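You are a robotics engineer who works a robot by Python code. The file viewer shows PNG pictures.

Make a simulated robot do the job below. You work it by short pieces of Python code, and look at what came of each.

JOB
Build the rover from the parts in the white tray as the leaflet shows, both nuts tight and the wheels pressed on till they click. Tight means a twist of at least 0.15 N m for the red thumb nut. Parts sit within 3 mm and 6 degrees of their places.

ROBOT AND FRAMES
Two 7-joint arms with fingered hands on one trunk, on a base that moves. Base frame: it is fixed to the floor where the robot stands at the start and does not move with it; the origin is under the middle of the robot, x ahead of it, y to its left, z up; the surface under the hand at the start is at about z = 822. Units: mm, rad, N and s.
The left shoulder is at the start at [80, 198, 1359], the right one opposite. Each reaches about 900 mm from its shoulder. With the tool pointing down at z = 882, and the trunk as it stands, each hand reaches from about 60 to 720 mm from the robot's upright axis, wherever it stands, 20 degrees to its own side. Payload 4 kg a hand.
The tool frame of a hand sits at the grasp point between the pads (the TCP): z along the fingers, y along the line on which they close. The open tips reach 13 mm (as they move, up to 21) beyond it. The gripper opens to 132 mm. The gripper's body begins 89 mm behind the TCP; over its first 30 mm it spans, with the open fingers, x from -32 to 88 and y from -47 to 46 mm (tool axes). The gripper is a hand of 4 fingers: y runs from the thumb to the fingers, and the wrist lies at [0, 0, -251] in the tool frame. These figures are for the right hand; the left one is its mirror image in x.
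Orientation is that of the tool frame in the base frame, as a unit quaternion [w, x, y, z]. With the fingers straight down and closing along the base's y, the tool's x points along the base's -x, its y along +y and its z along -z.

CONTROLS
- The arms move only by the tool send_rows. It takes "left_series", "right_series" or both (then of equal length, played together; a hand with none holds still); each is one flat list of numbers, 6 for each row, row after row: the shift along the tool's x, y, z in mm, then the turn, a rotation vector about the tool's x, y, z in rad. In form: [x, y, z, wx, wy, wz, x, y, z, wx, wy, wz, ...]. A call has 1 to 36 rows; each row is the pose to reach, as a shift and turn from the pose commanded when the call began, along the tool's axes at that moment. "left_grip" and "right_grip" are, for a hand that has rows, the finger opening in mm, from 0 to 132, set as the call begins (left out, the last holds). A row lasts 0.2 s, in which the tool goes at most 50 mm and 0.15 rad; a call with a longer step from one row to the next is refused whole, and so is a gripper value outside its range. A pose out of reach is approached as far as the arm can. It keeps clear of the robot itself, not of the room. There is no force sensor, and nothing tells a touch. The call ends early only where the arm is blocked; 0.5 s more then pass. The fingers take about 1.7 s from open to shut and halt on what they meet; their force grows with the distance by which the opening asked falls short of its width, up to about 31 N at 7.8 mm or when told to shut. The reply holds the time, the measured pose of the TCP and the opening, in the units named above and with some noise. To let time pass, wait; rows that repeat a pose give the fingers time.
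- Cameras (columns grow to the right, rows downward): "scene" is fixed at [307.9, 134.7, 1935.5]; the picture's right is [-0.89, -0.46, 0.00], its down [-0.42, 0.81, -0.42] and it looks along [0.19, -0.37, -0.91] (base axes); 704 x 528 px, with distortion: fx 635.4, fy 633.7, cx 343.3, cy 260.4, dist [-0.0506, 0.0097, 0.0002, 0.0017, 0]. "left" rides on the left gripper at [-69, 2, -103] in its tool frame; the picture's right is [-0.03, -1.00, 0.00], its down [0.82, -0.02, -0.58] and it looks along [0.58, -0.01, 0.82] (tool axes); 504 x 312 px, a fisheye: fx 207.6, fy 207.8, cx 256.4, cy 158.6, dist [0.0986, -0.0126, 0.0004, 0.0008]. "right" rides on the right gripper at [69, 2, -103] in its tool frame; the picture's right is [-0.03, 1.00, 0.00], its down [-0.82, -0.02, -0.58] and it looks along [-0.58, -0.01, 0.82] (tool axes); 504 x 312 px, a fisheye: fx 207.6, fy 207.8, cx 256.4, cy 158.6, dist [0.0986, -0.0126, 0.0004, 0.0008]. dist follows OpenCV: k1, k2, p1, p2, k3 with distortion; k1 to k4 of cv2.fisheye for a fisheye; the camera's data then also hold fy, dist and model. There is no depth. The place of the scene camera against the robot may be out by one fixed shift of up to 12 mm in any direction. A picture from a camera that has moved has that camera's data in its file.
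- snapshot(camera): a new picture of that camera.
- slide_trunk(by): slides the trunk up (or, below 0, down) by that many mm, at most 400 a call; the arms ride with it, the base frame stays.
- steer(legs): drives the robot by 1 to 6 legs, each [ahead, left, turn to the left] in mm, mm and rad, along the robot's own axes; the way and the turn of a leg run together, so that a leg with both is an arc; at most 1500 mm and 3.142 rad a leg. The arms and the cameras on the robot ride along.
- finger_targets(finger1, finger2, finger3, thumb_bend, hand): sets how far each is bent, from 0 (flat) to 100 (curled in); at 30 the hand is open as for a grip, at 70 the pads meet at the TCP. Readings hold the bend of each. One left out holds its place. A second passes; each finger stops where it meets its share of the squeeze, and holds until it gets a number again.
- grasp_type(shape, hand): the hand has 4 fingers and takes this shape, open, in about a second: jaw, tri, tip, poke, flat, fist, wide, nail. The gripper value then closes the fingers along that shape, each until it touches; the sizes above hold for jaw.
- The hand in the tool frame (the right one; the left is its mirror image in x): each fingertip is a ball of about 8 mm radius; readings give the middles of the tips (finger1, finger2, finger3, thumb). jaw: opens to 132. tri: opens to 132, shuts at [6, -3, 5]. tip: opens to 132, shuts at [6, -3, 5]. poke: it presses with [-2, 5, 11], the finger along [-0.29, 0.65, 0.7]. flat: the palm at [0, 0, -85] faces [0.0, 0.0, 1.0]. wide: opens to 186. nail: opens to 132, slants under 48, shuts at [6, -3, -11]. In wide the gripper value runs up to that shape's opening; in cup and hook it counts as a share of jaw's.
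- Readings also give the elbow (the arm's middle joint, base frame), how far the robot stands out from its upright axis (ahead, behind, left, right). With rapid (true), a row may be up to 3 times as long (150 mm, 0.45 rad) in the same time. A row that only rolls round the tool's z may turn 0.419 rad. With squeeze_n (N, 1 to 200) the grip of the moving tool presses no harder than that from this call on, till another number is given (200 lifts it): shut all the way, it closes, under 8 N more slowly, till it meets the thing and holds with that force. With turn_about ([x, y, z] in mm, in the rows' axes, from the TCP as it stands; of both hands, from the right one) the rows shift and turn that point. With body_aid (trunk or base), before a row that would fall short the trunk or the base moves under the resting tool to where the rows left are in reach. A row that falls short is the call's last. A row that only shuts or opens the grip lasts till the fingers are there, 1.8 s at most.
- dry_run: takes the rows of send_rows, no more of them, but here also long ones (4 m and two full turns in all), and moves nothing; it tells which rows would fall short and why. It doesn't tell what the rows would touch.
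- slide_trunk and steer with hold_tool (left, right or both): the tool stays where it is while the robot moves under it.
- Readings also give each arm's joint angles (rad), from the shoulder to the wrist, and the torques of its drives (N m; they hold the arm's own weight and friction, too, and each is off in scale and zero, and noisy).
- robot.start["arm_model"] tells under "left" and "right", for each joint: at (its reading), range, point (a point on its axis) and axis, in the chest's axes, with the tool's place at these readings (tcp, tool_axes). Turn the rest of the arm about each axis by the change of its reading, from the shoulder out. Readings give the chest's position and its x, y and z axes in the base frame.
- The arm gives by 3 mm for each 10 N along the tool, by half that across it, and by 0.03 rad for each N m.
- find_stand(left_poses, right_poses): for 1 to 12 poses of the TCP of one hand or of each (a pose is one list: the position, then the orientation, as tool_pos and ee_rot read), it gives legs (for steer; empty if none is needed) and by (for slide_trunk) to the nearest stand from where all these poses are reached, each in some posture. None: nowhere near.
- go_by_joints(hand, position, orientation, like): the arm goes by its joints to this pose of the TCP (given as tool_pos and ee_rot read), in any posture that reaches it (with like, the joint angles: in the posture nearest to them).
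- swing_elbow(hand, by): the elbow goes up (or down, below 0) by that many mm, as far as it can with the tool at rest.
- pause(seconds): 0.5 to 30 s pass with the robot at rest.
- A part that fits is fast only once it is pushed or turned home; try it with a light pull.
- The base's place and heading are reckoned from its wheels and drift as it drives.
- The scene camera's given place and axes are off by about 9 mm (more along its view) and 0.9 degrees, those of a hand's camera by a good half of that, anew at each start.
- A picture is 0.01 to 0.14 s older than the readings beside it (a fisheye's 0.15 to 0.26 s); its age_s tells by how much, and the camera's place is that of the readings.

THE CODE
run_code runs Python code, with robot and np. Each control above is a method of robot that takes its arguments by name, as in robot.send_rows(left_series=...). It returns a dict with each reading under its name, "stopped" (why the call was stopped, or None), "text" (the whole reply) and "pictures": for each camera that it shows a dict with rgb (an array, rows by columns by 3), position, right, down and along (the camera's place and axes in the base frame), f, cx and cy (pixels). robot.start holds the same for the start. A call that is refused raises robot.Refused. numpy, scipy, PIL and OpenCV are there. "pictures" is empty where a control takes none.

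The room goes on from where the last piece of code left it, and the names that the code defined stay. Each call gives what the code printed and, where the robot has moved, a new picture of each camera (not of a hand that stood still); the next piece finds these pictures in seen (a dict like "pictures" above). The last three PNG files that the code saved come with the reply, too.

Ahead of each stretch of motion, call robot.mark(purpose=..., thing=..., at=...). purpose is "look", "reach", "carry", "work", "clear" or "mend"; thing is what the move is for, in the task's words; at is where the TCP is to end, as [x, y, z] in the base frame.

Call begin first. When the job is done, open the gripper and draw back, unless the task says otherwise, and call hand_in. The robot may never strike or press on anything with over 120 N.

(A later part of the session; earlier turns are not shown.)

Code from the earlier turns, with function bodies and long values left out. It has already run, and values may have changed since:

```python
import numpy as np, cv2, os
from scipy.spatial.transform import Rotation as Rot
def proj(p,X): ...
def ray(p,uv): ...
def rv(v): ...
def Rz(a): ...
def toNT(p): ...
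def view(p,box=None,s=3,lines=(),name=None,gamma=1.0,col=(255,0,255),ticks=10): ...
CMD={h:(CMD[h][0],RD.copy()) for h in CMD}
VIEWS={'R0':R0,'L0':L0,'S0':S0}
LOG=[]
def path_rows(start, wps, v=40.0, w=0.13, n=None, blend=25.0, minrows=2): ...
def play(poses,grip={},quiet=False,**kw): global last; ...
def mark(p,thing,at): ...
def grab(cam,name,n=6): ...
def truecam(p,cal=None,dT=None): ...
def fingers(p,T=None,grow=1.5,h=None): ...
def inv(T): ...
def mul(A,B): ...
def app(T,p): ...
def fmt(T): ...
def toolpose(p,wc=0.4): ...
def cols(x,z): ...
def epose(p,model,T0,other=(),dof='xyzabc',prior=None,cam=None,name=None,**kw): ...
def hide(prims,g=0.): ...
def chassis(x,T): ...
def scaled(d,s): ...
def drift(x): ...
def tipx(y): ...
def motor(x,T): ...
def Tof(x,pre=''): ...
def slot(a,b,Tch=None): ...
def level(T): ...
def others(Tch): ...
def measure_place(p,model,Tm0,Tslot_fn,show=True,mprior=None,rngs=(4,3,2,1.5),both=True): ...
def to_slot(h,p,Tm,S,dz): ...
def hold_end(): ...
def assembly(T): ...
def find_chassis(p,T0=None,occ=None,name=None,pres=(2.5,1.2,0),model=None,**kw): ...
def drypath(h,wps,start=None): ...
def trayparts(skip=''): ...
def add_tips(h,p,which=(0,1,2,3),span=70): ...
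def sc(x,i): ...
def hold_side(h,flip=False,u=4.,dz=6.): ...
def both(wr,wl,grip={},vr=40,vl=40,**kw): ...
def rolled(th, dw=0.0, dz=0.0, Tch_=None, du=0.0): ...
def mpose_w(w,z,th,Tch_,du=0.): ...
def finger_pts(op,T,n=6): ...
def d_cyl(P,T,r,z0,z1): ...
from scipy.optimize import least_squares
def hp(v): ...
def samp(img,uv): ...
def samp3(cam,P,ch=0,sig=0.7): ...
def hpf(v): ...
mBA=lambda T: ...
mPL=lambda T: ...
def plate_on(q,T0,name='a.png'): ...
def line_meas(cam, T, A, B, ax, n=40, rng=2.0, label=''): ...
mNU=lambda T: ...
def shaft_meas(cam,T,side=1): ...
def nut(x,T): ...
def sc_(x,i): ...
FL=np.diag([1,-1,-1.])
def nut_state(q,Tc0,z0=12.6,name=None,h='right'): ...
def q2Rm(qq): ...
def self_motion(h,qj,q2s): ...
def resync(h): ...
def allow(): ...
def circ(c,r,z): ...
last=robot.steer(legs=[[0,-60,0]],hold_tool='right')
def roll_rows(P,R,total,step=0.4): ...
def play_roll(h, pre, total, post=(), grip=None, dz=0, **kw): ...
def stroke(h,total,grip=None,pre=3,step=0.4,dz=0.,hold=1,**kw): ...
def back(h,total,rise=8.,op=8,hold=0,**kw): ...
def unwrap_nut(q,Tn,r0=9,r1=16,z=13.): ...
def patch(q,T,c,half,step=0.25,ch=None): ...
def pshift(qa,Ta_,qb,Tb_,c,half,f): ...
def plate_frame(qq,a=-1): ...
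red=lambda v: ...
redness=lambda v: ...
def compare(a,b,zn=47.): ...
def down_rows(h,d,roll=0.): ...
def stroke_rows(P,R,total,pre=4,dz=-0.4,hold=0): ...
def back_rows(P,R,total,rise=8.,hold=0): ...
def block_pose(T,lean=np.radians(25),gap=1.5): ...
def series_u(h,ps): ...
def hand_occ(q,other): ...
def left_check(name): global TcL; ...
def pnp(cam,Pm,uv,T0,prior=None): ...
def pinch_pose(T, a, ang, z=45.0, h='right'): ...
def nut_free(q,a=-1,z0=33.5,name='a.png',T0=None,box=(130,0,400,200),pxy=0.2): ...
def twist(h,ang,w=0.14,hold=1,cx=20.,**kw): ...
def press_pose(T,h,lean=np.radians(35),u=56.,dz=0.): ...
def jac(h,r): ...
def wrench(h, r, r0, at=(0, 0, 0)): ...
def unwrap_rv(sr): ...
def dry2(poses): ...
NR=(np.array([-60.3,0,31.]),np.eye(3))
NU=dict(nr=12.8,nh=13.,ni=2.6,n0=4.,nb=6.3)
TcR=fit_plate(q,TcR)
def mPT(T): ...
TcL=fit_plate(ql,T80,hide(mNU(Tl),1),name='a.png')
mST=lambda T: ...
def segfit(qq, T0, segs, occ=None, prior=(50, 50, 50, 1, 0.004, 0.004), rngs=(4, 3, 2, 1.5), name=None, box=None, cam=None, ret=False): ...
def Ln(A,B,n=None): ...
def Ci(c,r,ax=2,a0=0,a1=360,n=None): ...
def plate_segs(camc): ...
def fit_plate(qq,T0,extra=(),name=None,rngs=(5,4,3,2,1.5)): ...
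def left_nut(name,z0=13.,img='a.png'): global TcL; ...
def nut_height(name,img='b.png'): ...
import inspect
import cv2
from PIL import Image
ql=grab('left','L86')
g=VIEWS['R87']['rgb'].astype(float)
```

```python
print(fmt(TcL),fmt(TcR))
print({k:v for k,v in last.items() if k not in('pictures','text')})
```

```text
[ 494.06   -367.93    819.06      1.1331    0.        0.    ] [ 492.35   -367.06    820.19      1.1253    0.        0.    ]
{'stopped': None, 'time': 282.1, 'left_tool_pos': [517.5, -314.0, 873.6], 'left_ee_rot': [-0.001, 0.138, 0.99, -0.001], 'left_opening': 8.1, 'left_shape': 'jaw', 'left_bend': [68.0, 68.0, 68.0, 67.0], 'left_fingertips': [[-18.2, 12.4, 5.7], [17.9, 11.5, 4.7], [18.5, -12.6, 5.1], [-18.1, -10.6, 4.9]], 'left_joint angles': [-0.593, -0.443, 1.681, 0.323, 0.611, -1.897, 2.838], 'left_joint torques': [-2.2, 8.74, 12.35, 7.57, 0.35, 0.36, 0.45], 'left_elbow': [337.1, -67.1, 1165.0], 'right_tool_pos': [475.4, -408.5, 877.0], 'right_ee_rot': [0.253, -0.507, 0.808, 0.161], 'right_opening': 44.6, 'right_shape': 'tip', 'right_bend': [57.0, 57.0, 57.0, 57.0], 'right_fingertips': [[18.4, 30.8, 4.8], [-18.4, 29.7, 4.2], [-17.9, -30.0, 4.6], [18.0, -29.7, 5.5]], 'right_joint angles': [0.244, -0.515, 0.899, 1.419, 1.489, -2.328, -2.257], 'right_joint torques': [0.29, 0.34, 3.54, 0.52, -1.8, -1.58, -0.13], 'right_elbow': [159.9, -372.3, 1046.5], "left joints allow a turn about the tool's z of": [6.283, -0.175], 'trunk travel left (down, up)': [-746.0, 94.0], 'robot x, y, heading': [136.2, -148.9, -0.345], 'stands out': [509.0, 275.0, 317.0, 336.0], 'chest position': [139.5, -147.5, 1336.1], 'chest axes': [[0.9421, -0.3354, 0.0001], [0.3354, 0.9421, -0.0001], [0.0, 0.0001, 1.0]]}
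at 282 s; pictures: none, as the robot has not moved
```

```python
P0,R0c=CMD['left']
Rch=Rz(1.130); TnL=(np.array([P0[0],P0[1],820.5])-Rch@[60.2,0,0],Rch)
print(fmt(TnL))
def clr(op,T,Tc=TnL):
    return min(d_cyl(p,Tc,19.8,30.8,53.6)-r for p,r in finger_pts(op,T))
for ang in(-0.75,-0.6,-0.45,0,0.45,0.6,0.75):
    Tp=pinch_pose(TnL,1,ang,45.,'left')
    print(ang,'roll from now',Rot.from_matrix(R0c.T@Tp[1]).as_rotvec().round(2),'clear open36 %.1f  closed %.1f'%(clr(36,Tp),clr(18,Tp)), toNT(Tp[0]).round(1))
Tp=pinch_pose(TnL,1,-0.5,45.,'left')
ps=path_rows(CMD['left'],[(Tp[0]+[0,0,9],Tp[1]),Tp],v=8,w=0.13,blend=3)
print(len(ps),[round(clr(36,p),1) for p in ps])
Tnut=(app(TnL,np.array([60.2,0,0])),TnL[1])
print([round(min(d_cyl(p,Tnut,12.8,30.8,45.5)-r for p,r in finger_pts(36,T)),1) for T in ps])
dry2({'left':ps});
```

```text
[ 493.76 -368.86  820.5     1.13    0.      0.  ]
-0.75 roll from now [0.   0.   0.98] clear open36 15.2  closed 15.8 [ 583.  -111.5  865.5]
-0.6 roll from now [0.   0.   1.13] clear open36 21.1  closed 20.7 [ 585.3 -110.1  865.5]
-0.45 roll from now [0.   0.   1.28] clear open36 26.2  closed 25.6 [ 587.8 -109.   865.5]
0 roll from now [0.   0.   1.73] clear open36 37.7  closed 34.6 [ 595.9 -108.   865.5]
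0.45 roll from now [0.   0.   2.18] clear open36 26.2  closed 25.6 [ 603.6 -110.6  865.5]
0.6 roll from now [0.   0.   2.33] clear open36 21.1  closed 20.7 [ 605.8 -112.2  865.5]
0.75 roll from now [0.   0.   2.48] clear open36 15.2  closed 15.8 [ 607.7 -114.2  865.5]
13 [np.float64(0.9), np.float64(4.5), np.float64(3.2), np.float64(1.8), np.float64(1.5), np.float64(2.8), np.float64(5.5), np.float64(9.5), np.float64(14.5), np.float64(20.0), np.float64(24.7), np.float64(24.7), np.float64(24.7)]
[np.float64(10.3), np.float64(8.9), np.float64(7.1), np.float64(5.3), np.float64(3.8), np.float64(2.6), np.float64(1.8), np.float64(1.7), np.float64(2.4), np.float64(3.7), np.float64(5.0), np.float64(4.9), np.float64(4.9)]
every row is in reach
at 282 s; pictures: scene
```

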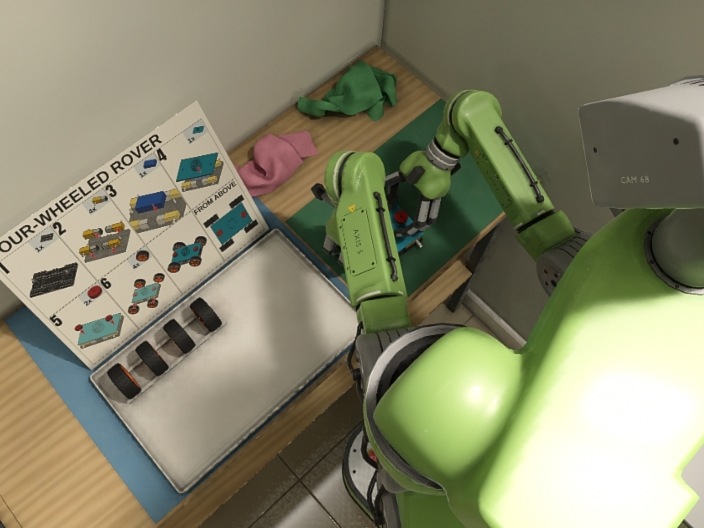

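```python
print([round(clr(18,pinch_pose(TnL,1,a,45.,'left')),1) for a in(-1.1,-1,-0.9,0.9,1.0,1.1)],round(clr(36,pinch_pose(TnL,1,-0.9,45.,'left')),1))
Tp=pinch_pose(TnL,1,-0.9,45.,'left')
ps=path_rows(CMD['left'],[(CMD['left'][0]+[0,0,4],CMD['left'][1]@rv([0,0,0.1])),(Tp[0]+[0,0,12],Tp[1]),Tp],v=8,w=0.14,blend=4)
print(len(ps),min(clr(36,p) for p in ps),min(min(d_cyl(p,Tnut,12.8,30.8,45.5)-r for p,r in finger_pts(36,T)) for T in ps))
mark('reach','left thumb nut',Tp[0])
play({'left':ps+[ps[-1]]},{'left':36})
ql=grab('left','L88'); Tt=toolpose(ql)
Tl=epose(ql,mNU,mul(Tt,(np.array([-18.2,0.,5.]),FL)),fingers(ql,grow=0.),dof='xy',rngs=(5,4,3,2,1.5),verbose=False,name='b.png')
print('nut in tool',mul(inv(Tt),Tl)[0].round(2),last['left_fingertips'])
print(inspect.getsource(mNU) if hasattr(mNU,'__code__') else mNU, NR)
view(ql,(190,90,340,240),7,name='a.png',gamma=0.6)
```

```text
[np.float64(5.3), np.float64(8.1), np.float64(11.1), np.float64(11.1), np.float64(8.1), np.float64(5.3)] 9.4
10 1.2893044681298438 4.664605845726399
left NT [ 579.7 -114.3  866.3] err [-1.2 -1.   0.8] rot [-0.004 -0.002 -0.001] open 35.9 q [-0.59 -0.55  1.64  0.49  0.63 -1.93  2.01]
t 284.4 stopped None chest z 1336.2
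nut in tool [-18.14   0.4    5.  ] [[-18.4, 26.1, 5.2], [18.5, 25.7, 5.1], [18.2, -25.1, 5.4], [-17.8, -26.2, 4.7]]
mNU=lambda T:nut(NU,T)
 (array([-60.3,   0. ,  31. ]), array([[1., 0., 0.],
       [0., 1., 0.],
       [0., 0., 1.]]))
at 284 s; pictures: scene, left, b.png, a.png
```

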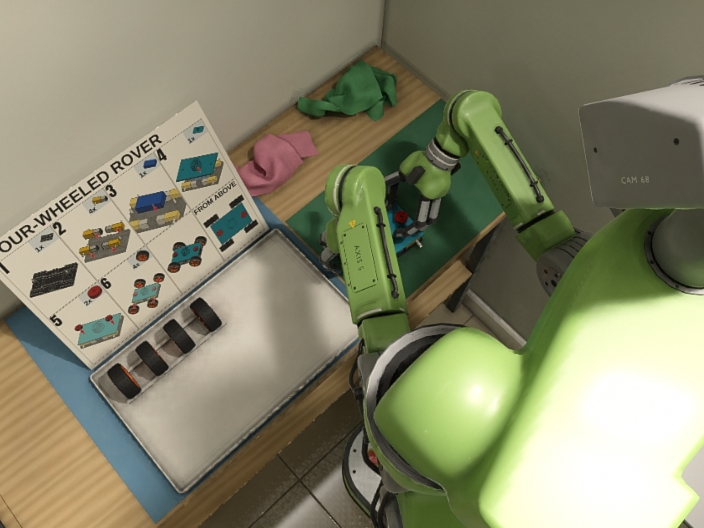

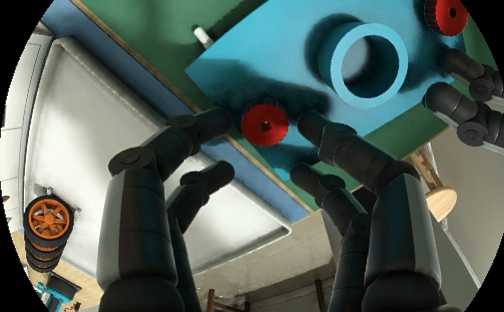

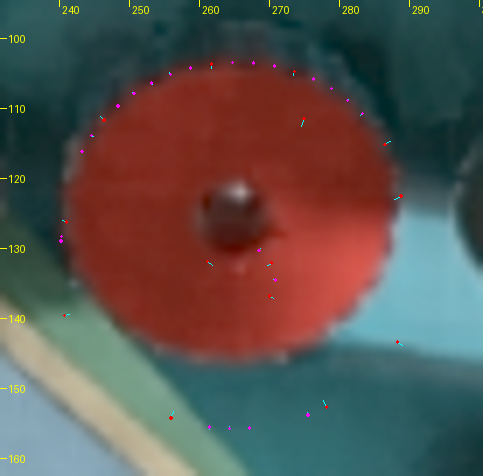

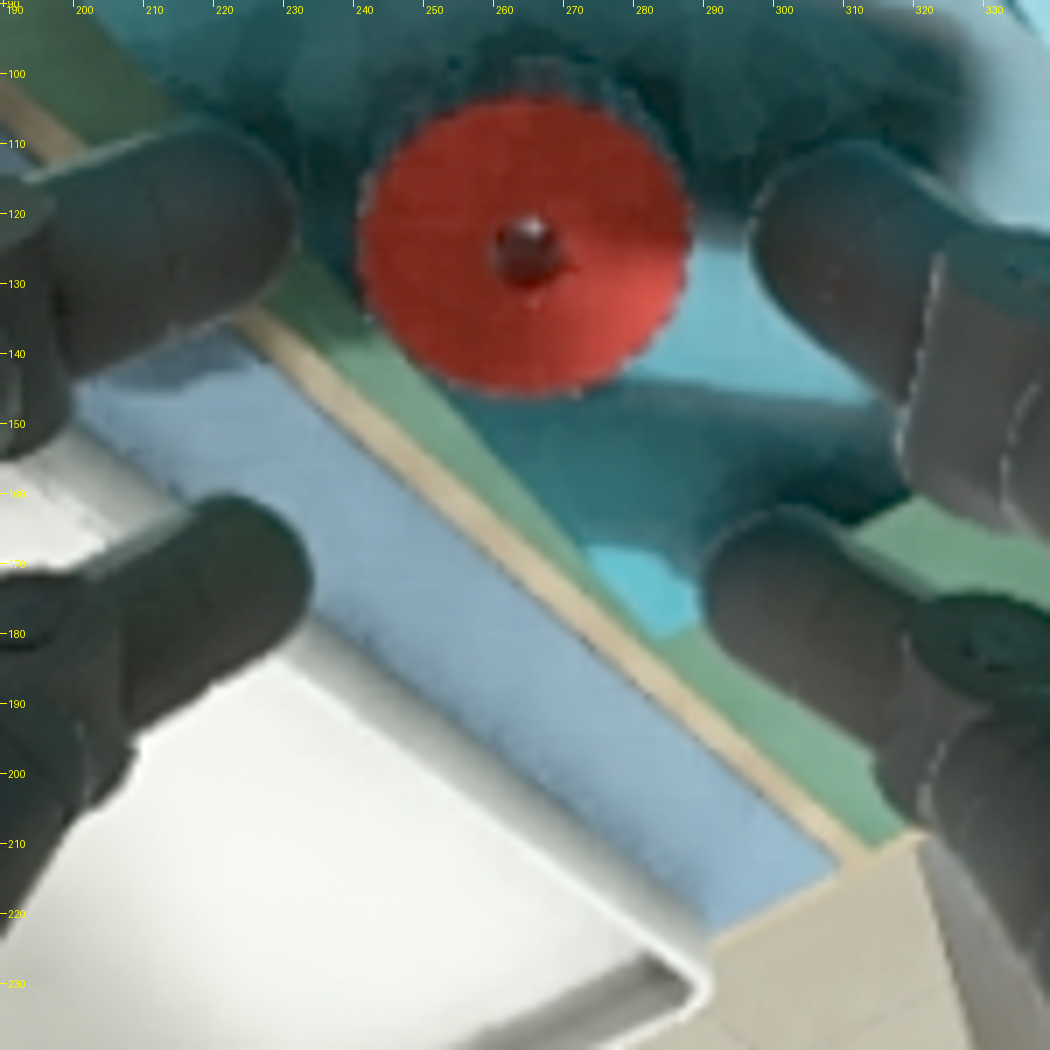

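```python
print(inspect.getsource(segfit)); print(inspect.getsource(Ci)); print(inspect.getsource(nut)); print(NU)
def nut_top(q,c0,img='a.png',r=12.8):
    cam=truecam(q); Tt=toolpose(q); im=q['rgb'].astype(np.float32)
    red=im[...,0]-0.5*(im[...,1]+im[...,2])
    from scipy.ndimage import map_coordinates
    from scipy.optimize import least_squares
    c=np.array(c0,float); th=np.linspace(0,2*np.pi,48,endpoint=False)
    for it in range(3):
        obs=[]
        for a in th:
            rr=np.linspace(r-4,r+4,81); Pm=c+np.c_[rr*np.cos(a),rr*np.sin(a),0*rr]
            uv=proj(cam,Pm@Tt[1].T+Tt[0]); v=map_coordinates(red,[uv[:,1],uv[:,0]],order=1)
            lv=0.5*(v[:15].mean()+v[-15:].mean()); i=np.where((v[:-1]>=lv)&(v[1:]<lv))[0]
            if len(i) and v[:15].mean()-v[-15:].mean()>25: obs.append(uv[i[0]])
        obs=np.array(obs)
        def res(x):
            o=Tt[1].T@(np.array(cam['position'])-Tt[0]); d=np.array([Tt[1].T@ray(cam,u) for u in obs]).reshape(-1,3)
            p=o+d*((x[2]-o[2])/d[:,2])[:,None]; return np.hypot(p[:,0]-x[0],p[:,1]-x[1])-r
        s=least_squares(res,c,loss='soft_l1',f_scale=0.2); c=s.x
    o=Tt[1].T@(np.array(cam['position'])-Tt[0]); d=c-o
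    print('top centre in tool',c.round(2),'n',len(obs),'rms %.2f'%np.sqrt(np.mean(s.fun**2)),'x if z=0: %.2f, z=1: %.2f'%(o[0]+d[0]*(0-o[2])/d[2],o[0]+d[0]*(1-o[2])/d[2]))
    return c
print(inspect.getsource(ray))
nut_top(ql,[-18.2,0,0])
for k in('L84','L87'): nut_top(VIEWS[k],[0,0,8])
Tt=toolpose(ql); print(proj(truecam(ql),np.array(last['left_fingertips'])@Tt[1].T+Tt[0]))
fit_plate(ql,TcL,mNU(mul(Tt,(np.array([-18.2,0.,14.]),FL)))); print(toNT(Tt[0]))
```

```text
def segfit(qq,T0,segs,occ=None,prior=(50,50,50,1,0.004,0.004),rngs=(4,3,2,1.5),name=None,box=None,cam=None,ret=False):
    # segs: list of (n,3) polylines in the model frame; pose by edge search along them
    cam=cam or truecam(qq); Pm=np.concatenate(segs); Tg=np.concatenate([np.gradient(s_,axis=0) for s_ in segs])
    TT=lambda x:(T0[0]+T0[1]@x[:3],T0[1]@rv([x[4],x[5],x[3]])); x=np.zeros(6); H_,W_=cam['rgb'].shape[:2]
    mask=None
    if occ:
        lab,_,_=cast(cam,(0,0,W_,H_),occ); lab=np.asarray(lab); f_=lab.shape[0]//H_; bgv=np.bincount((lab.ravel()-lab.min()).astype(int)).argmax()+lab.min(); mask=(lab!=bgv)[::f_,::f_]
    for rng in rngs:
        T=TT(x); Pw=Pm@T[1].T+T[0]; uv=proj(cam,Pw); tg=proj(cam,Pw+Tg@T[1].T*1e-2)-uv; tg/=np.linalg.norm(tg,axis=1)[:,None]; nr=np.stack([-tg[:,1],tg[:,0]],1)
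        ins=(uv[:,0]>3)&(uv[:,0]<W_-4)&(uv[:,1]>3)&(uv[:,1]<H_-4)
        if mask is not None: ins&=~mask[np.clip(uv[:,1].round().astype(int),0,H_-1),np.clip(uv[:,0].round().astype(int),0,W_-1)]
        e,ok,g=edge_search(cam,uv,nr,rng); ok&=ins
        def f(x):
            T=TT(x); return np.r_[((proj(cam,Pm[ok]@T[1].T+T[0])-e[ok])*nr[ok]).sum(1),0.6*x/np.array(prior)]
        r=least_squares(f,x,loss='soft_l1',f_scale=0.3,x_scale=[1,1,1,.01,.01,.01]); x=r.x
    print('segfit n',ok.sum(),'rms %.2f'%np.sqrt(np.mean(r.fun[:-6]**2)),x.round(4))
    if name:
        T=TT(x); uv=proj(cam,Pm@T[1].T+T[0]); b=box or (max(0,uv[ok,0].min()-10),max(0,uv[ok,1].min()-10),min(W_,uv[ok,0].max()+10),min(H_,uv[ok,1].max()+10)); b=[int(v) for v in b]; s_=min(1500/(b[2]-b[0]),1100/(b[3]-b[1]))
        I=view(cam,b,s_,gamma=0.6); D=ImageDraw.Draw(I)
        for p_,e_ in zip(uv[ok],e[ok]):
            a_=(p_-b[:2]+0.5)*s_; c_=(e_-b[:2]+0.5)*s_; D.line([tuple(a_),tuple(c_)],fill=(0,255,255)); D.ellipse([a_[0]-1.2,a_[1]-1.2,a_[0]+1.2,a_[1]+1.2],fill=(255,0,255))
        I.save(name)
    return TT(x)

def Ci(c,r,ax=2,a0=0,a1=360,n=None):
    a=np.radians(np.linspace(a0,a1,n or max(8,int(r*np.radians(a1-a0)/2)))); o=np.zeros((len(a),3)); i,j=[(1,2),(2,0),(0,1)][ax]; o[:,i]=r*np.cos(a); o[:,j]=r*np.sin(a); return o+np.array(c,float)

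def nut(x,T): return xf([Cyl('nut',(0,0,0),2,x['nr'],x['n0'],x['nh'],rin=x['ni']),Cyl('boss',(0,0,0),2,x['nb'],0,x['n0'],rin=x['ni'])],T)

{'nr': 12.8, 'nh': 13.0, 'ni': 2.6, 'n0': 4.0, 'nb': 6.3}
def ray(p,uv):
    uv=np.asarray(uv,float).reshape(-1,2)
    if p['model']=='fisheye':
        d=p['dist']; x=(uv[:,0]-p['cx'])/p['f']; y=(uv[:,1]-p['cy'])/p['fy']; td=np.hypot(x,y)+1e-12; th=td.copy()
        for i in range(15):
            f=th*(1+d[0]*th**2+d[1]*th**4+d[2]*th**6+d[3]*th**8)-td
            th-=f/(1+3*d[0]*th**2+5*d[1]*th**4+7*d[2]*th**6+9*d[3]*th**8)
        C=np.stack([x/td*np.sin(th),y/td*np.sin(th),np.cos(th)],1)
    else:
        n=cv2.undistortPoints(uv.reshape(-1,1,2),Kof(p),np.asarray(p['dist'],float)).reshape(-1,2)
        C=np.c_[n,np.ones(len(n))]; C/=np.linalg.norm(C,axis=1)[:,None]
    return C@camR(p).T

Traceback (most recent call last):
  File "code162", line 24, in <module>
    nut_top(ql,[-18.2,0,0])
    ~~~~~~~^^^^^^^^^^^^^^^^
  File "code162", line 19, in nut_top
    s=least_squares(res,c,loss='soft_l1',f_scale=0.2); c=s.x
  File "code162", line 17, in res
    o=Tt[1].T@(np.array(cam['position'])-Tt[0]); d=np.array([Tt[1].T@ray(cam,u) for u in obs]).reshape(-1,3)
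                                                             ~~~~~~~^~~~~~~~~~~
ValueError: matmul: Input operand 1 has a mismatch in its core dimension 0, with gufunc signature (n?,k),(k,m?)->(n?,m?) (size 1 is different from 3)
at 284 s; pictures: none, as the robot has not moved
```

```python
from scipy.ndimage import map_coordinates
def nut_top(q,c0,r=12.8):
    cam=truecam(q); Tt=toolpose(q); im=q['rgb'].astype(np.float32)
    red=im[...,0]-0.5*(im[...,1]+im[...,2]); o=Tt[1].T@(np.array(cam['position'])-Tt[0])
    c=np.array(c0,float); th=np.linspace(0,2*np.pi,48,endpoint=False)
    for it in range(3):
        obs=[]
        for a in th:
            rr=np.linspace(r-4,r+4,81); Pm=c+np.c_[rr*np.cos(a),rr*np.sin(a),0*rr]
            uv=proj(cam,Pm@Tt[1].T+Tt[0]); v=map_coordinates(red,[uv[:,1],uv[:,0]],order=1)
            lv=0.5*(v[:15].mean()+v[-15:].mean()); i=np.where((v[:-1]>=lv)&(v[1:]<lv))[0]
            if len(i) and v[:15].mean()-v[-15:].mean()>25: obs.append(uv[i[0]])
        d=ray(cam,np.array(obs))@Tt[1]
        def res(x):
            p=o+d*((x[2]-o[2])/d[:,2])[:,None]; return np.hypot(p[:,0]-x[0],p[:,1]-x[1])-r
        s=least_squares(res,c,loss='soft_l1',f_scale=0.2); c=s.x
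    dd=c-o
    print('top centre in tool',c.round(2),'n',len(obs),'rms %.2f'%np.sqrt(np.mean(s.fun**2)),'x if z=0: %.2f, z=1: %.2f, z=9: %.2f'%tuple(o[0]+dd[0]*(z-o[2])/dd[2] for z in(0,1,9)))
    return c
nut_top(ql,[-18.2,0,0])
for k in('L84','L87'): nut_top(VIEWS[k],[0,0,8])
Tt=toolpose(ql); print(proj(truecam(ql),np.array(last['left_fingertips'])@Tt[1].T+Tt[0]))
fit_plate(ql,TcL,mNU(mul(Tt,(np.array([-18.2,0.,14.]),FL)))); print(toNT(Tt[0]))
```

```text
top centre in tool [-17.15   0.5    3.45] n 48 rms 0.11 x if z=0: -18.83, z=1: -18.34, z=9: -14.45
top centre in tool [ 1.38 -0.56  9.72] n 48 rms 0.25 x if z=0: -4.74, z=1: -4.11, z=9: 0.92
top centre in tool [ 1.18 -0.33  9.52] n 48 rms 0.22 x if z=0: -4.80, z=1: -4.18, z=9: 0.85
[[218.07306828 121.48417951]
 [222.83449331 173.83111549]
 [300.67670444 174.92612469]
 [312.20763947 125.69391495]]
segfit n 201 rms 0.29 [-0.7432  1.1523  0.8661  0.007  -0.0036  0.0061]
left sees [ 492.69   -367.93    819.92      1.1401    0.        0.    ] [ 586.3 -185.4  819.9]
[ 579.4634338  -114.16888094  866.07920648]
at 284 s; pictures: none, as the robot has not moved
```

```python
mark('work','left thumb nut',CMD['left'][0])
P,R=CMD['left']; P1=P+R@[0.4,0.4,0.4]
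play({'left':[(P1,R)]*6},{'left':0},quiet=True,squeeze_n=30)
def tips_ok(h):
    f=np.array(last[h+'_fingertips']); return np.linalg.norm(f[0]-f[3])
print(last['left_fingertips'],last['left_joint torques'],tips_ok('left'))
z0=last['left_joint torques'][6]; tw=0
for i in range(4):
    tq=twist('left',0.12,cx=18.4,hold=1); tw+=0.12; d=tips_ok('left'); print('   tw %.2f dq %.2f pair %.1f'%(tw,tq-0.36,d))
    if abs(tq-0.36)>0.22 or d<32: break
ql=grab('left','L89'); view(ql,(190,70,340,200),7,name='a.png',gamma=0.6)
```

```text
[[-18.1, 21.3, 5.4], [18.5, 4.8, 5.7], [17.5, -8.9, 5.7], [-18.0, -19.7, 4.7]] [-1.85, 6.62, 10.75, 5.1, -0.34, 0.47, 0.34] 41.00609710762535
t 287.2 None R [0.28, 0.28, 3.24, 0.53, -1.82, -1.53, -0.19] L [-1.63, 7.96, 12.22, 7.0, -0.25, 0.28, 0.35] tips [-17.8, 18.0, 4.1] [-18.5, -17.6, 4.0] roll err 0.0010
   tw 0.12 dq -0.01 pair 35.6
t 288.3 None R [0.4, -0.29, 3.1, 1.02, -1.94, -1.47, -0.26] L [-1.46, 7.28, 12.74, 7.08, -0.33, -0.02, 0.35] tips [-17.8, 18.0, 4.1] [-18.5, -17.6, 4.0] roll err -0.0005
   tw 0.24 dq -0.01 pair 35.6
t 289.0 None R [0.31, -0.39, 3.35, 0.74, -1.88, -1.54, -0.18] L [-2.15, 7.97, 13.38, 6.78, -0.34, 0.17, 0.38] tips [-17.8, 18.0, 4.1] [-18.5, -17.6, 4.0] roll err -0.0027
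   tw 0.36 dq 0.02 pair 35.6
t 289.8 None R [0.21, 0.09, 3.04, 0.69, -1.98, -1.48, -0.1] L [-0.24, 7.53, 12.45, 6.75, -0.71, 0.25, 0.44] tips [-17.8, 18.0, 4.1] [-18.5, -17.6, 4.0] roll err -0.0010
   tw 0.48 dq 0.08 pair 35.6
at 290 s; pictures: scene, left, a.png
```

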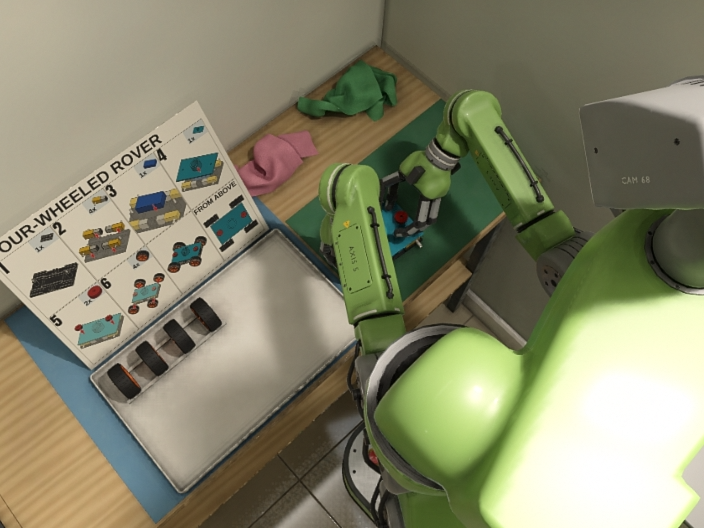

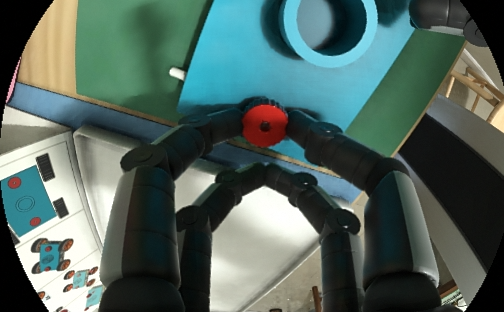

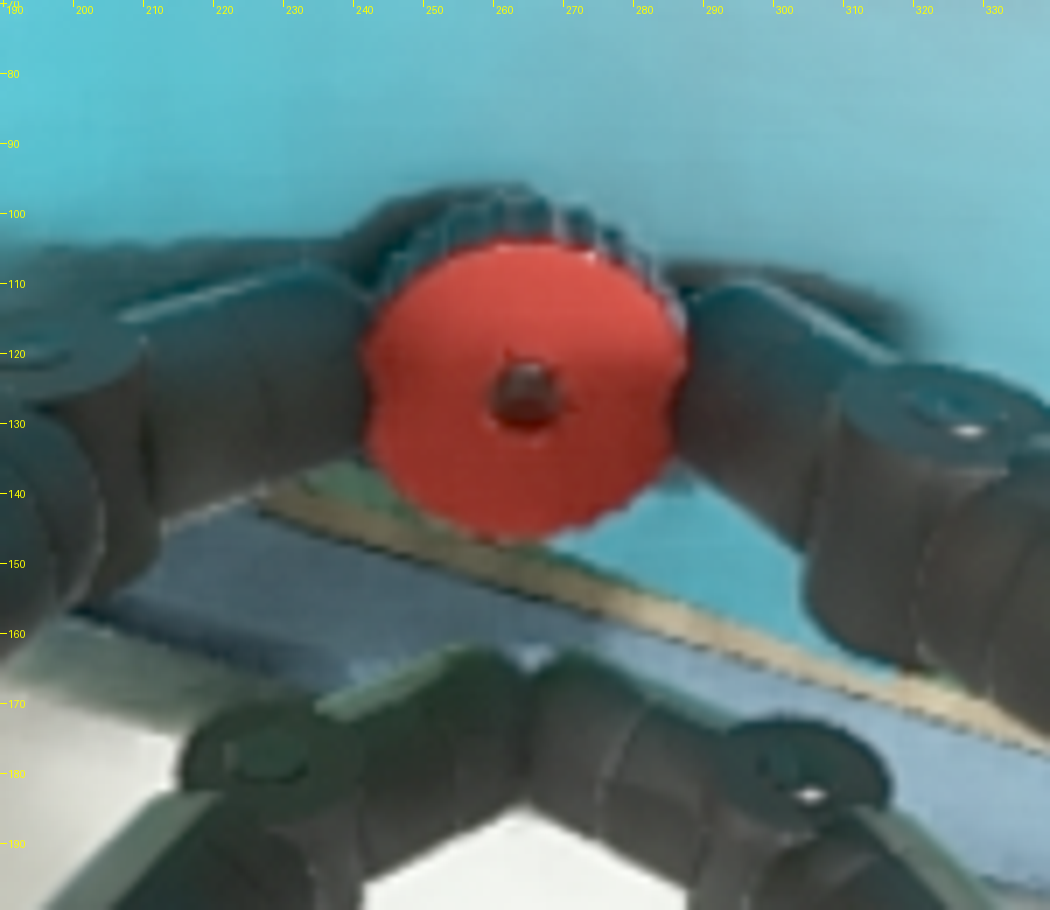

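```python
for i in range(5):
    tq=twist('left',0.28,cx=18.4,hold=0); tw+=0.28; d=tips_ok('left'); print('   tw %.2f dq %.2f pair %.1f'%(tw,tq-0.36,d))
    if abs(tq-0.36)>0.16 or d<32: break
ql=grab('left','L90'); view(ql,(190,70,340,200),7,name='a.png',gamma=0.6)
nut_top(ql,[-18.2,0,2])
```

```text
t 290.6 None R [0.5, -0.15, 3.26, 0.48, -1.93, -1.62, -0.07] L [-1.28, 7.8, 12.17, 6.88, -0.39, 0.17, 0.42] tips [-17.8, 18.0, 4.1] [-18.5, -17.6, 4.0] roll err -0.0026
   tw 0.76 dq 0.06 pair 35.6
t 291.4 None R [0.26, 0.13, 3.3, 0.68, -1.87, -1.41, -0.21] L [-2.84, 8.93, 12.19, 7.04, -0.02, 0.57, 0.33] tips [-17.8, 18.0, 4.1] [-18.9, -15.8, 4.0] roll err -0.0026
   tw 1.04 dq -0.03 pair 33.8
t 292.2 None R [0.18, -0.84, 2.93, 0.85, -1.82, -1.6, -0.16] L [-2.2, 8.58, 12.59, 6.32, 0.22, 0.34, 0.2] tips [-17.8, 18.0, 4.1] [-18.9, -15.8, 4.0] roll err -0.0005
   tw 1.32 dq -0.16 pair 33.8
t 293.1 None R [0.43, 0.53, 3.59, 0.58, -1.79, -1.58, -0.17] L [-2.15, 7.86, 10.67, 6.05, 0.18, 0.25, 0.15] tips [-17.8, 18.0, 4.1] [-18.9, -15.8, 4.0] roll err -0.0076
   tw 1.60 dq -0.21 pair 33.8
top centre in tool [-18.     0.98   2.28] n 48 rms 0.58 x if z=0: -19.11, z=1: -18.62, z=9: -14.75
at 293 s; pictures: scene, left, a.png
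```

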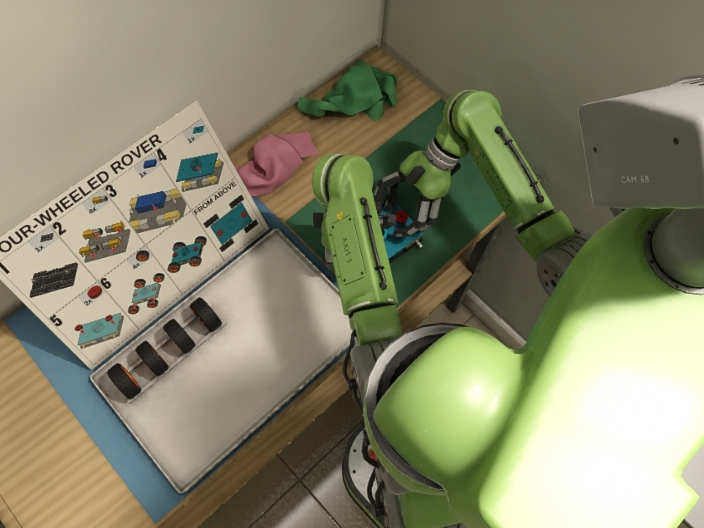

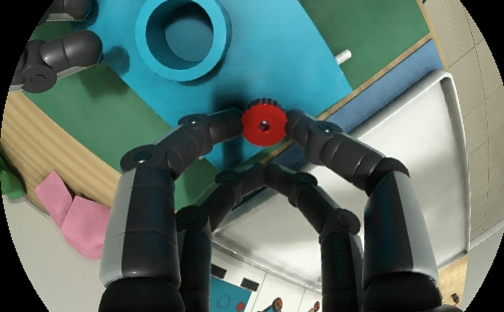

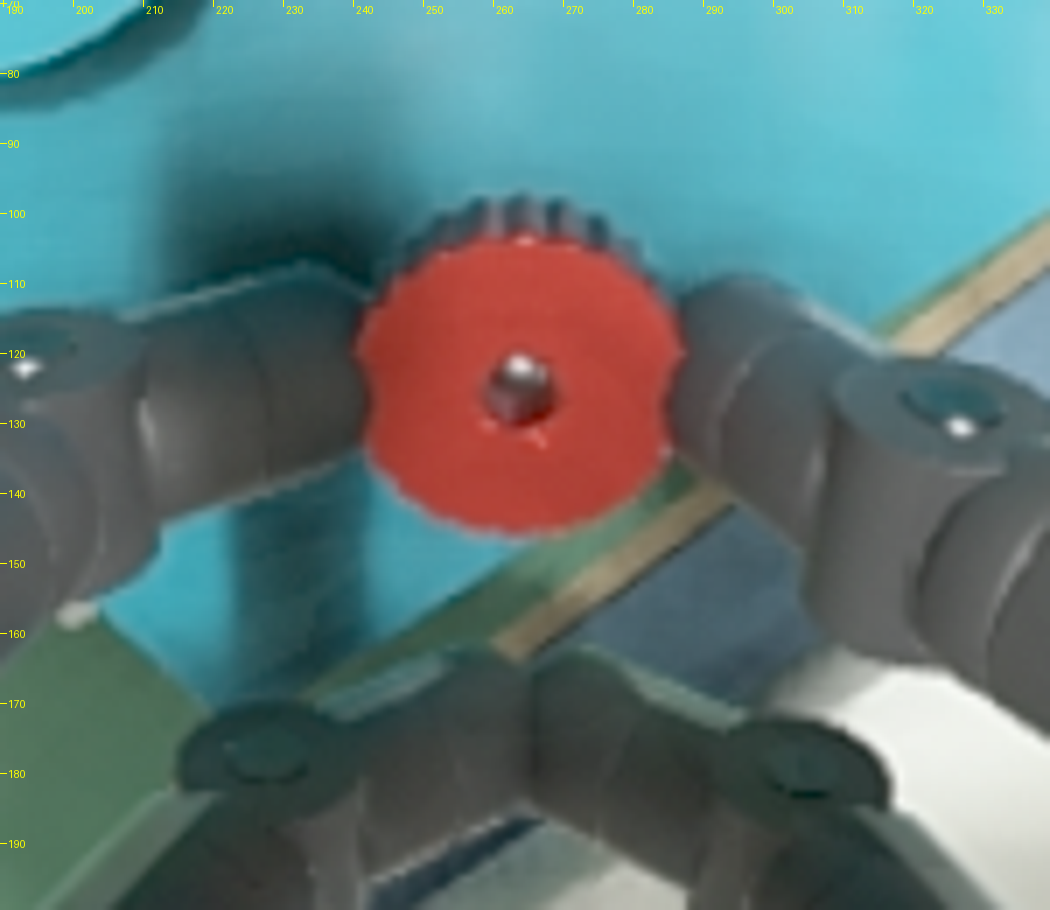

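```python
def avg_tq(n=8,cam='left'):
    A=[robot.snapshot(camera=cam) for i in range(n)]
    L=np.array([a['left_joint torques'] for a in A]); Rr=np.array([a['right_joint torques'] for a in A])
    print('L',L.mean(0).round(3),'sd',L.std(0).round(2)); print('R',Rr.mean(0).round(3),'sd',Rr.std(0).round(2)); print('t',A[-1]['time'])
    return A
A=avg_tq(8)
for e in LOG[-14:]: print(e['r']['time'],e['r']['left_joint torques'],e['r']['left_joint angles'][6])
```

```text
Traceback (most recent call last):
  File "code166", line 6, in <module>
    A=avg_tq(8)
  File "code166", line 3, in avg_tq
    L=np.array([a['left_joint torques'] for a in A]); Rr=np.array([a['right_joint torques'] for a in A])
                ~^^^^^^^^^^^^^^^^^^^^^^
KeyError: 'left_joint torques'
at 293 s; pictures: none, as the robot has not moved
```

```python
s_=robot.snapshot(camera='left'); print([k for k in s_]); print(s_['text'][:600])
for e in LOG[-24:]: print(e['r']['time'],e['r']['left_joint torques'],e['r']['left_joint angles'][6])
```

```text
['stopped', 'text', 'taken', 'pictures']
taken
238.6 [-2.57, 9.99, 12.64, 7.68, 0.22, 0.38, 0.38] -0.443
241.3 [-2.02, 9.63, 12.45, 6.99, 0.15, 0.49, 0.34] -0.367
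243.2 [-1.87, 8.21, 12.37, 7.0, -0.1, 0.04, 0.3] -0.384
245.5 [-1.67, 10.46, 12.57, 7.0, -0.36, 0.34, 0.36] -2.496
250.4 [-2.83, 8.24, 13.07, 7.33, 0.34, 0.47, 0.33] 2.857
251.9 [-2.94, 8.65, 12.66, 7.02, 0.25, 0.39, 0.36] 2.857
256.4 [-2.31, 9.83, 12.58, 7.57, 0.21, 0.48, 0.27] -2.403
261.5 [-1.91, 9.32, 13.07, 6.85, 0.17, 0.55, 0.32] 2.833
262.5 [-2.12, 8.35, 12.09, 6.84, 0.09, 0.42, 0.34] 2.829
267.2 [-2.4, 9.44, 12.28, 7.08, 0.14, 0.4, 0.29] -2.463
272.0 [-2.59, 8.64, 12.51, 7.18, 0.22, 0.41, 0.36] 2.836
273.0 [-2.71, 8.18, 12.46, 5.51, 0.43, 0.57, 0.38] 2.84
277.4 [-1.77, 9.44, 11.92, 6.8, -0.03, 0.48, 0.36] -2.443
282.1 [-2.2, 8.74, 12.35, 7.57, 0.35, 0.36, 0.45] 2.838
284.4 [-1.88, 6.95, 9.9, 5.87, 0.09, 0.78, 0.36] 2.011
286.6 [-1.85, 6.62, 10.75, 5.1, -0.34, 0.47, 0.34] 2.012
287.2 [-1.63, 7.96, 12.22, 7.0, -0.25, 0.28, 0.35] 1.89
288.3 [-1.46, 7.28, 12.74, 7.08, -0.33, -0.02, 0.35] 1.772
289.0 [-2.15, 7.97, 13.38, 6.78, -0.34, 0.17, 0.38] 1.651
289.8 [-0.24, 7.53, 12.45, 6.75, -0.71, 0.25, 0.44] 1.548
290.6 [-1.28, 7.8, 12.17, 6.88, -0.39, 0.17, 0.42] 1.271
291.4 [-2.84, 8.93, 12.19, 7.04, -0.02, 0.57, 0.33] 0.995
292.2 [-2.2, 8.58, 12.59, 6.32, 0.22, 0.34, 0.2] 0.723
293.1 [-2.15, 7.86, 10.67, 6.05, 0.18, 0.25, 0.15] 0.459
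at 293 s; pictures: none, as the robot has not moved
```

```python
ims=[VIEWS['L90']['rgb']]
for i in range(2):
    tq=twist('left',0.09,cx=18.4,hold=1); tw+=0.09; d=tips_ok('left'); print('   tw %.2f dq %.2f pair %.1f'%(tw,tq-0.36,d))
    ims.append(grab('left','L9%d'%(i+1))['rgb'])
    if abs(tq-0.36)>0.33 or d<32: break
Image.fromarray(np.hstack([cv2.resize((255*(im[88:156,232:296]/255.)**0.6).astype(np.uint8),None,fx=8,fy=8,interpolation=cv2.INTER_CUBIC) for im in ims])).save('a.png')
```

```text
t 294.0 None R [0.11, 0.33, 3.2, 0.25, -1.82, -1.41, -0.07] L [-2.35, 7.48, 10.59, 6.6, 0.61, 0.49, 0.11] tips [-17.8, 18.0, 4.1] [-18.9, -15.8, 4.0] roll err -0.0058
   tw 1.69 dq -0.25 pair 33.8
t 295.0 None R [0.31, -0.53, 3.02, 0.68, -1.75, -1.37, -0.17] L [-3.3, 8.14, 10.75, 5.51, 0.67, 0.64, 0.25] tips [-17.8, 18.0, 4.1] [-18.9, -15.8, 4.0] roll err -0.0047
   tw 1.78 dq -0.11 pair 33.8
at 295 s; pictures: scene, left, a.png
```

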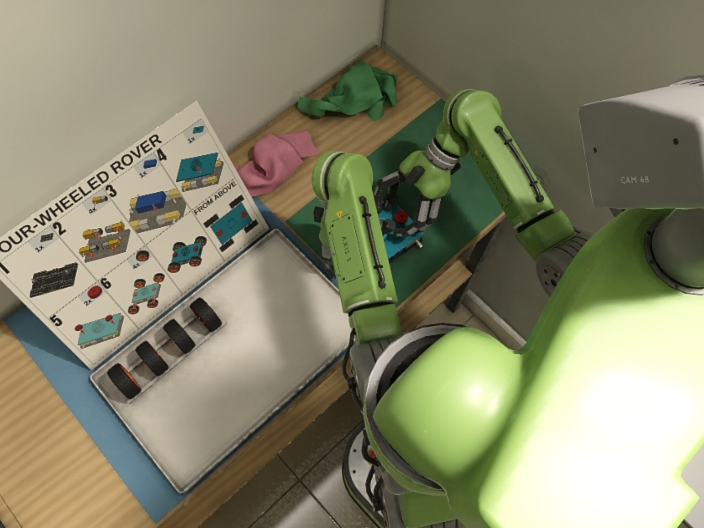

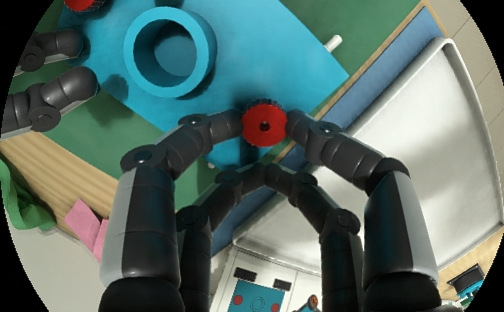

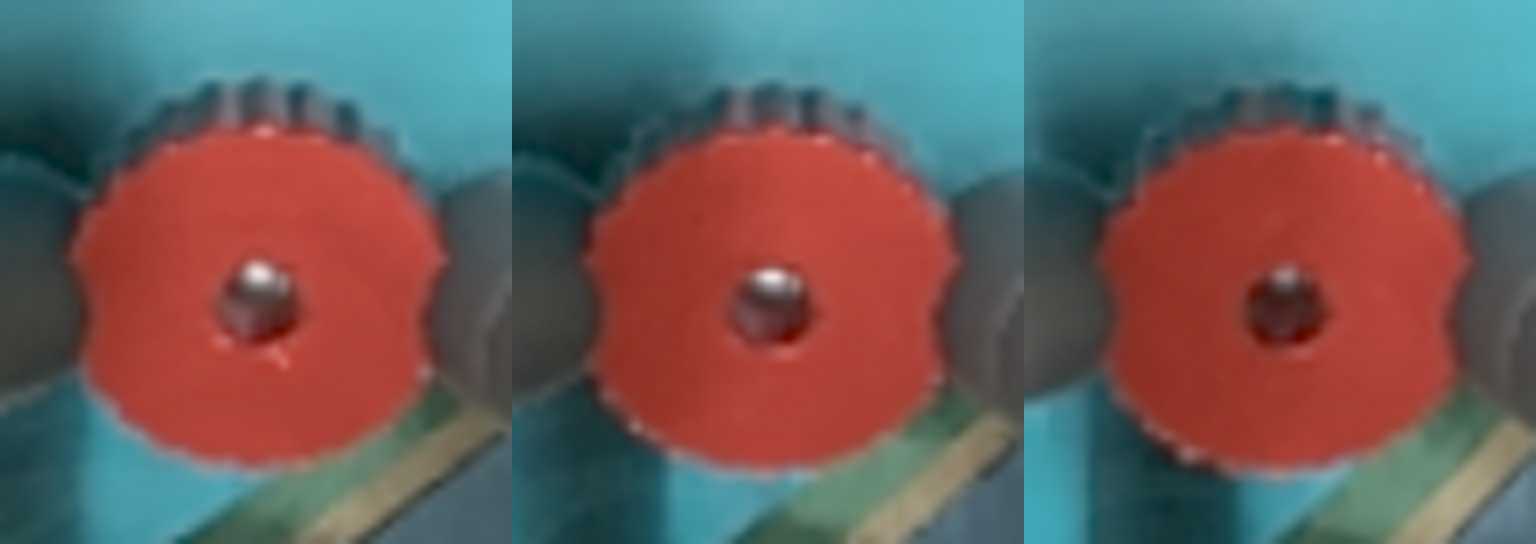

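```python
def wr4(h,r,t0,at):
    J=jac(h,r); R=q2Rm(r[h+'_ee_rot']); d=R@np.array(at,float)/1000
    Jp=J[:3]+np.cross(J[3:].T,d).T
    A=np.c_[Jp.T@R,J[3:].T@R[:,2]]; w=1/np.array([.4,.5,.4,.4,.13,.13,.045])
    dt=np.array(r[h+'_joint torques'])-t0
    x=np.linalg.lstsq(A*w[:,None],dt*w,rcond=None)[0]; return x.round(2),np.sqrt(np.diag(np.linalg.inv((A*w[:,None]).T@(A*w[:,None])))).round(2)
t0=np.mean([e['r']['left_joint torques'] for e in LOG if e['r']['time'] in(250.4,261.5,272.0,282.1,251.9,262.5)],0); print(t0)
for e in LOG[-12:]: print(e['r']['time'],*wr4('left',e['r'],t0,(-18.4,0,5)))
print(jac('left',last)[3:,6], q2Rm(last['left_ee_rot'])[:,2])
```

```text
[-2.43166667  8.65666667 12.625       7.13166667  0.23666667  0.43333333  0.36      ]
284.4 [-2.81  1.2   7.38  0.02] [0.78 0.52 0.94 0.05]
286.6 [-1.5   2.29  6.25  0.06] [0.79 0.52 0.94 0.05]
287.2 [0.09 1.94 1.36 0.04] [0.75 0.57 0.95 0.05]
288.3 [ 2.13  1.4  -0.46  0.03] [0.7  0.63 0.95 0.05]
289.0 [ 1.48  1.26 -0.68  0.  ] [0.66 0.68 0.94 0.05]
289.8 [ 1.29  3.85  2.28 -0.02] [0.61 0.74 0.95 0.05]
290.6 [ 1.89  1.47  1.29 -0.04] [0.49 0.82 0.95 0.05]
291.4 [0.03 1.76 1.83 0.07] [0.41 0.86 0.95 0.05]
292.2 [0.25 0.12 0.76 0.16] [0.43 0.85 0.95 0.05]
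293.1 [0.43 0.15 3.69 0.21] [0.53 0.78 0.94 0.05]
294.0 [-0.88  0.7   3.71  0.26] [0.57 0.75 0.94 0.05]
295.0 [-1.43  1.16  4.06  0.14] [0.63 0.73 0.95 0.05]
[0.00051908 0.00137524 0.99999891] [-0.00198362 -0.00025395 -0.999998  ]
at 295 s; pictures: none, as the robot has not moved
```

```python
def about(h,ang,cx=18.4,start=None):
    sx=1 if h=='right' else -1; P,R=start or CMD[h]; c=P+R@[sx*cx,0,0]; Ri=R@rv([0,0,ang]); return (c-Ri@[sx*cx,0,0],Ri)
ps=[CMD['left']]*3+[about('left',-a) for a in np.linspace(0,1.45,12)[1:]]
play({'left':ps},{'left':32},quiet=True)
print(last['left_joint torques'],last['left_fingertips']); tz=[last['left_joint torques']]
ql=grab('left','L93'); nut_top(ql,[-18.2,0,2])
play({'left':[CMD['left']]*7},{'left':0},quiet=True,squeeze_n=30); tz.append(last['left_joint torques'])
print(last['left_joint torques'],last['left_fingertips'])
ims=[grab('left','L94')['rgb']]; tw2=0
for i in range(4):
    tq=twist('left',0.14,cx=18.4,hold=1); tw2+=0.14; d=tips_ok('left'); x=wr4('left',last,t0,(-18.4,0,5))[0]; print('   tw %.2f dq %.2f pair %.1f'%(tw2,tq-0.36,d),x)
    ims.append(grab('left','L95')['rgb'])
    if x[3]>0.33 or d<31.5: break
Image.fromarray(np.hstack([cv2.resize((255*(im[88:156,232:296]/255.)**0.6).astype(np.uint8),None,fx=5,fy=5,interpolation=cv2.INTER_CUBIC) for im in ims])).save('a.png')
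```

```text
[-3.12, 5.64, 10.41, 5.92, 0.4, 0.48, 0.31] [[-17.7, 25.1, 5.1], [17.6, 23.9, 5.0], [18.1, -23.1, 5.2], [-19.2, -24.1, 5.9]]
top centre in tool [-17.36  -0.16   4.16] n 48 rms 0.12 x if z=0: -19.37, z=1: -18.88, z=9: -15.04
[-2.49, 7.98, 11.63, 6.58, 0.2, 0.72, 0.37] [[-17.5, 18.6, 3.5], [18.7, 3.1, 4.3], [17.6, -4.6, 4.3], [-18.6, -16.6, 4.3]]
t 301.5 None R [-0.12, 0.18, 3.49, 0.78, -1.35, -1.25, -0.13] L [-3.44, 9.67, 12.75, 7.35, 0.57, 1.16, 0.28] tips [-17.5, 18.6, 3.5] [-18.1, -15.5, 4.0] roll err -0.0037
   tw 0.14 dq -0.08 pair 34.1 [-3.67  0.95  2.03  0.1 ]
t 302.2 None R [-0.26, 0.28, 2.97, 0.99, -1.44, -1.12, -0.04] L [-2.89, 9.14, 12.97, 6.67, 0.86, 1.38, 0.08] tips [-17.5, 18.6, 3.5] [-18.1, -15.5, 4.0] roll err -0.0007
   tw 0.28 dq -0.28 pair 34.1 [-4.69  1.8   3.38  0.3 ]
t 302.9 None R [-0.11, 0.21, 3.09, 1.0, -1.38, -1.21, -0.11] L [-3.12, 9.24, 12.84, 7.61, 1.0, 1.6, 0.18] tips [-18.5, 16.2, 3.8] [-18.1, -15.5, 4.0] roll err -0.0042
   tw 0.42 dq -0.18 pair 31.7 [-5.18  2.5   3.23  0.22]
t 303.8 None R [-0.14, 0.13, 3.41, 0.62, -1.24, -1.14, -0.13] L [-3.92, 8.66, 12.46, 7.05, 1.42, 1.48, 0.06] tips [-18.7, 18.1, 4.6] [-18.1, -15.5, 4.0] roll err -0.0088
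   tw 0.56 dq -0.30 pair 33.6 [-5.46  0.97  3.    0.31]
at 304 s; pictures: scene, left, a.png
```

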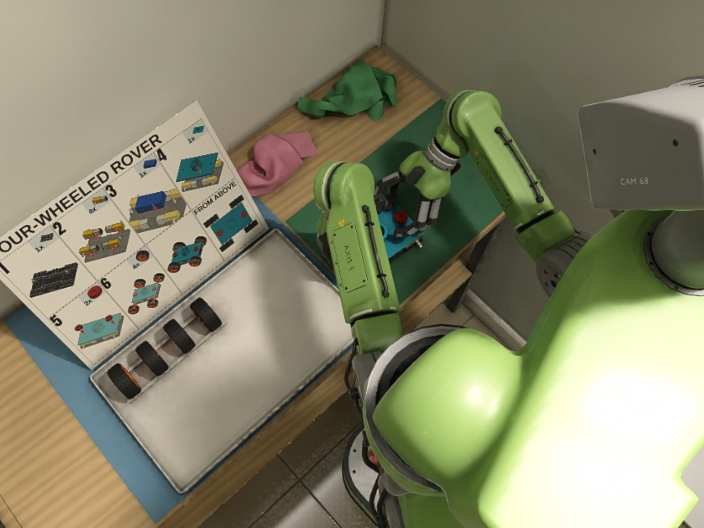

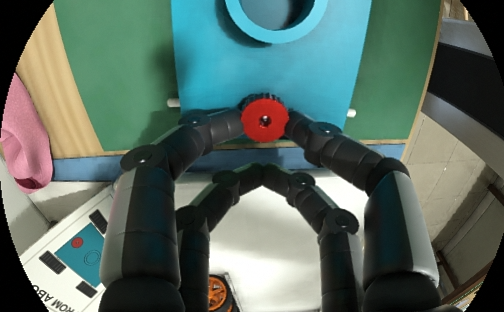

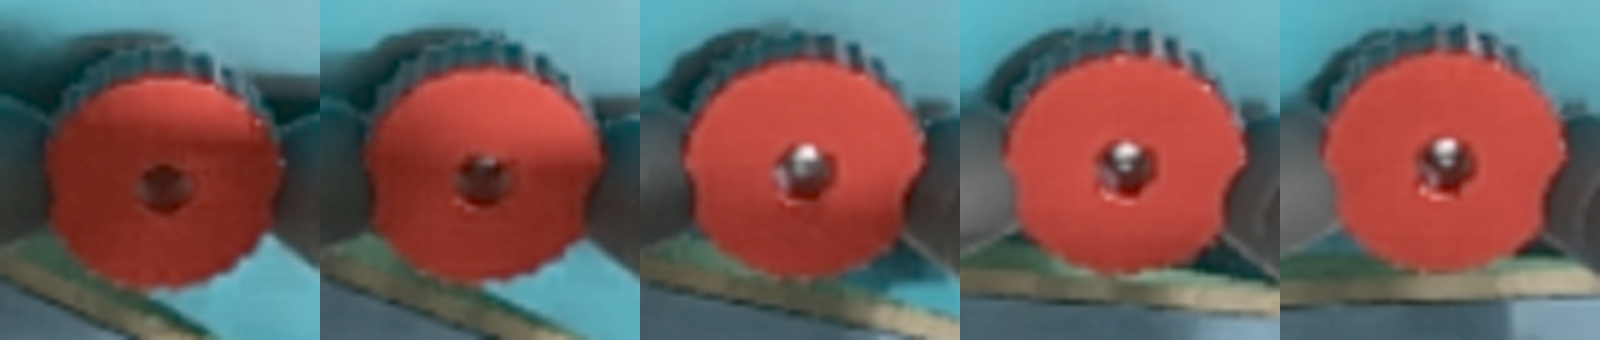

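```python
mark('work','left thumb nut',CMD['left'][0])
play({'left':[CMD['left']]*3},{'left':26},quiet=True)
print(last['left_joint torques'],last['left_fingertips'])
ql=grab('left','L96'); cL=nut_top(ql,[-18.2,0,2])
qr=grab('right','R96'); TcR2=fit_plate(qr,TcR,mNU(mul(TcR,NR)))
def pinch_far(T,a,ang,z=45.,h='right'):
    c=app(T,np.array([a*60.2,0,z])); camdir=Rz(-ang)@(a*T[1][:,0]); sx=1 if h=='right' else -1
    R=cols(sx*camdir,[0,0,-1]); return (c+R@[sx*18.2,0,0],R)
Tp=pinch_far(TcR2,-1,-0.5,47.)
Pm=(np.array(last['right_tool_pos']),CMD['right'][1])
wps=[(CMD['right'][0]+[0,0,16],CMD['right'][1]),(Tp[0]+[0,0,12],Tp[1]),Tp]
ps=path_rows(CMD['right'],wps,v=12,w=0.11,blend=5)
TnR=(app(TcR2,np.array([-60.2,0,0])),TcR2[1])
print(len(ps),[round(float(clr(44,p,TcR2)),1) for p in ps]); print([round(float(min(d_cyl(p,TnR,12.8,30.8,45.5)-r for p,r in finger_pts(44,T))),1) for T in ps])
print([round(float(min(p[2]-r for p,r in finger_pts(44,T))-TcR2[0][2]-30.8),1) for T in ps])
dry2({'right':ps+[about('right',a,-18.4,Tp) for a in np.arange(0.14,1.3,0.14)]})
```

```text
[-1.85, 7.13, 11.23, 6.5, 0.14, 0.64, 0.34] [[-18.2, 23.1, 4.8], [17.5, 8.9, 4.5], [18.0, -9.2, 3.9], [-19.3, -23.0, 3.7]]
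top centre in tool [-18.03   0.43   2.16] n 48 rms 0.14 x if z=0: -19.08, z=1: -18.59, z=9: -14.72
segfit n 104 rms 0.37 [ 1.2401  1.041   2.6907  0.0151  0.0134 -0.0335]
right sees [ 491.89   -366.46    822.86      1.1402    0.        0.    ] [ 585.  -184.3  822.9]
12 [11.8, 14.3, 17.8, 18.0, 18.3, 18.9, 19.8, 21.0, 22.8, 24.6, 24.9, 24.9]
[9.0, 9.0, 7.8, 6.5, 7.0, 9.3, 12.7, 10.7, 10.1, 10.2, 8.9, 8.9]
[-4.5, 4.1, 8.7, 8.8, 9.3, 10.0, 10.9, 12.1, 13.4, 13.4, 5.8, 2.9]
every row is in reach
(h, q, start, wps, n=None, chest=None)
at 305 s; pictures: scene, left
```

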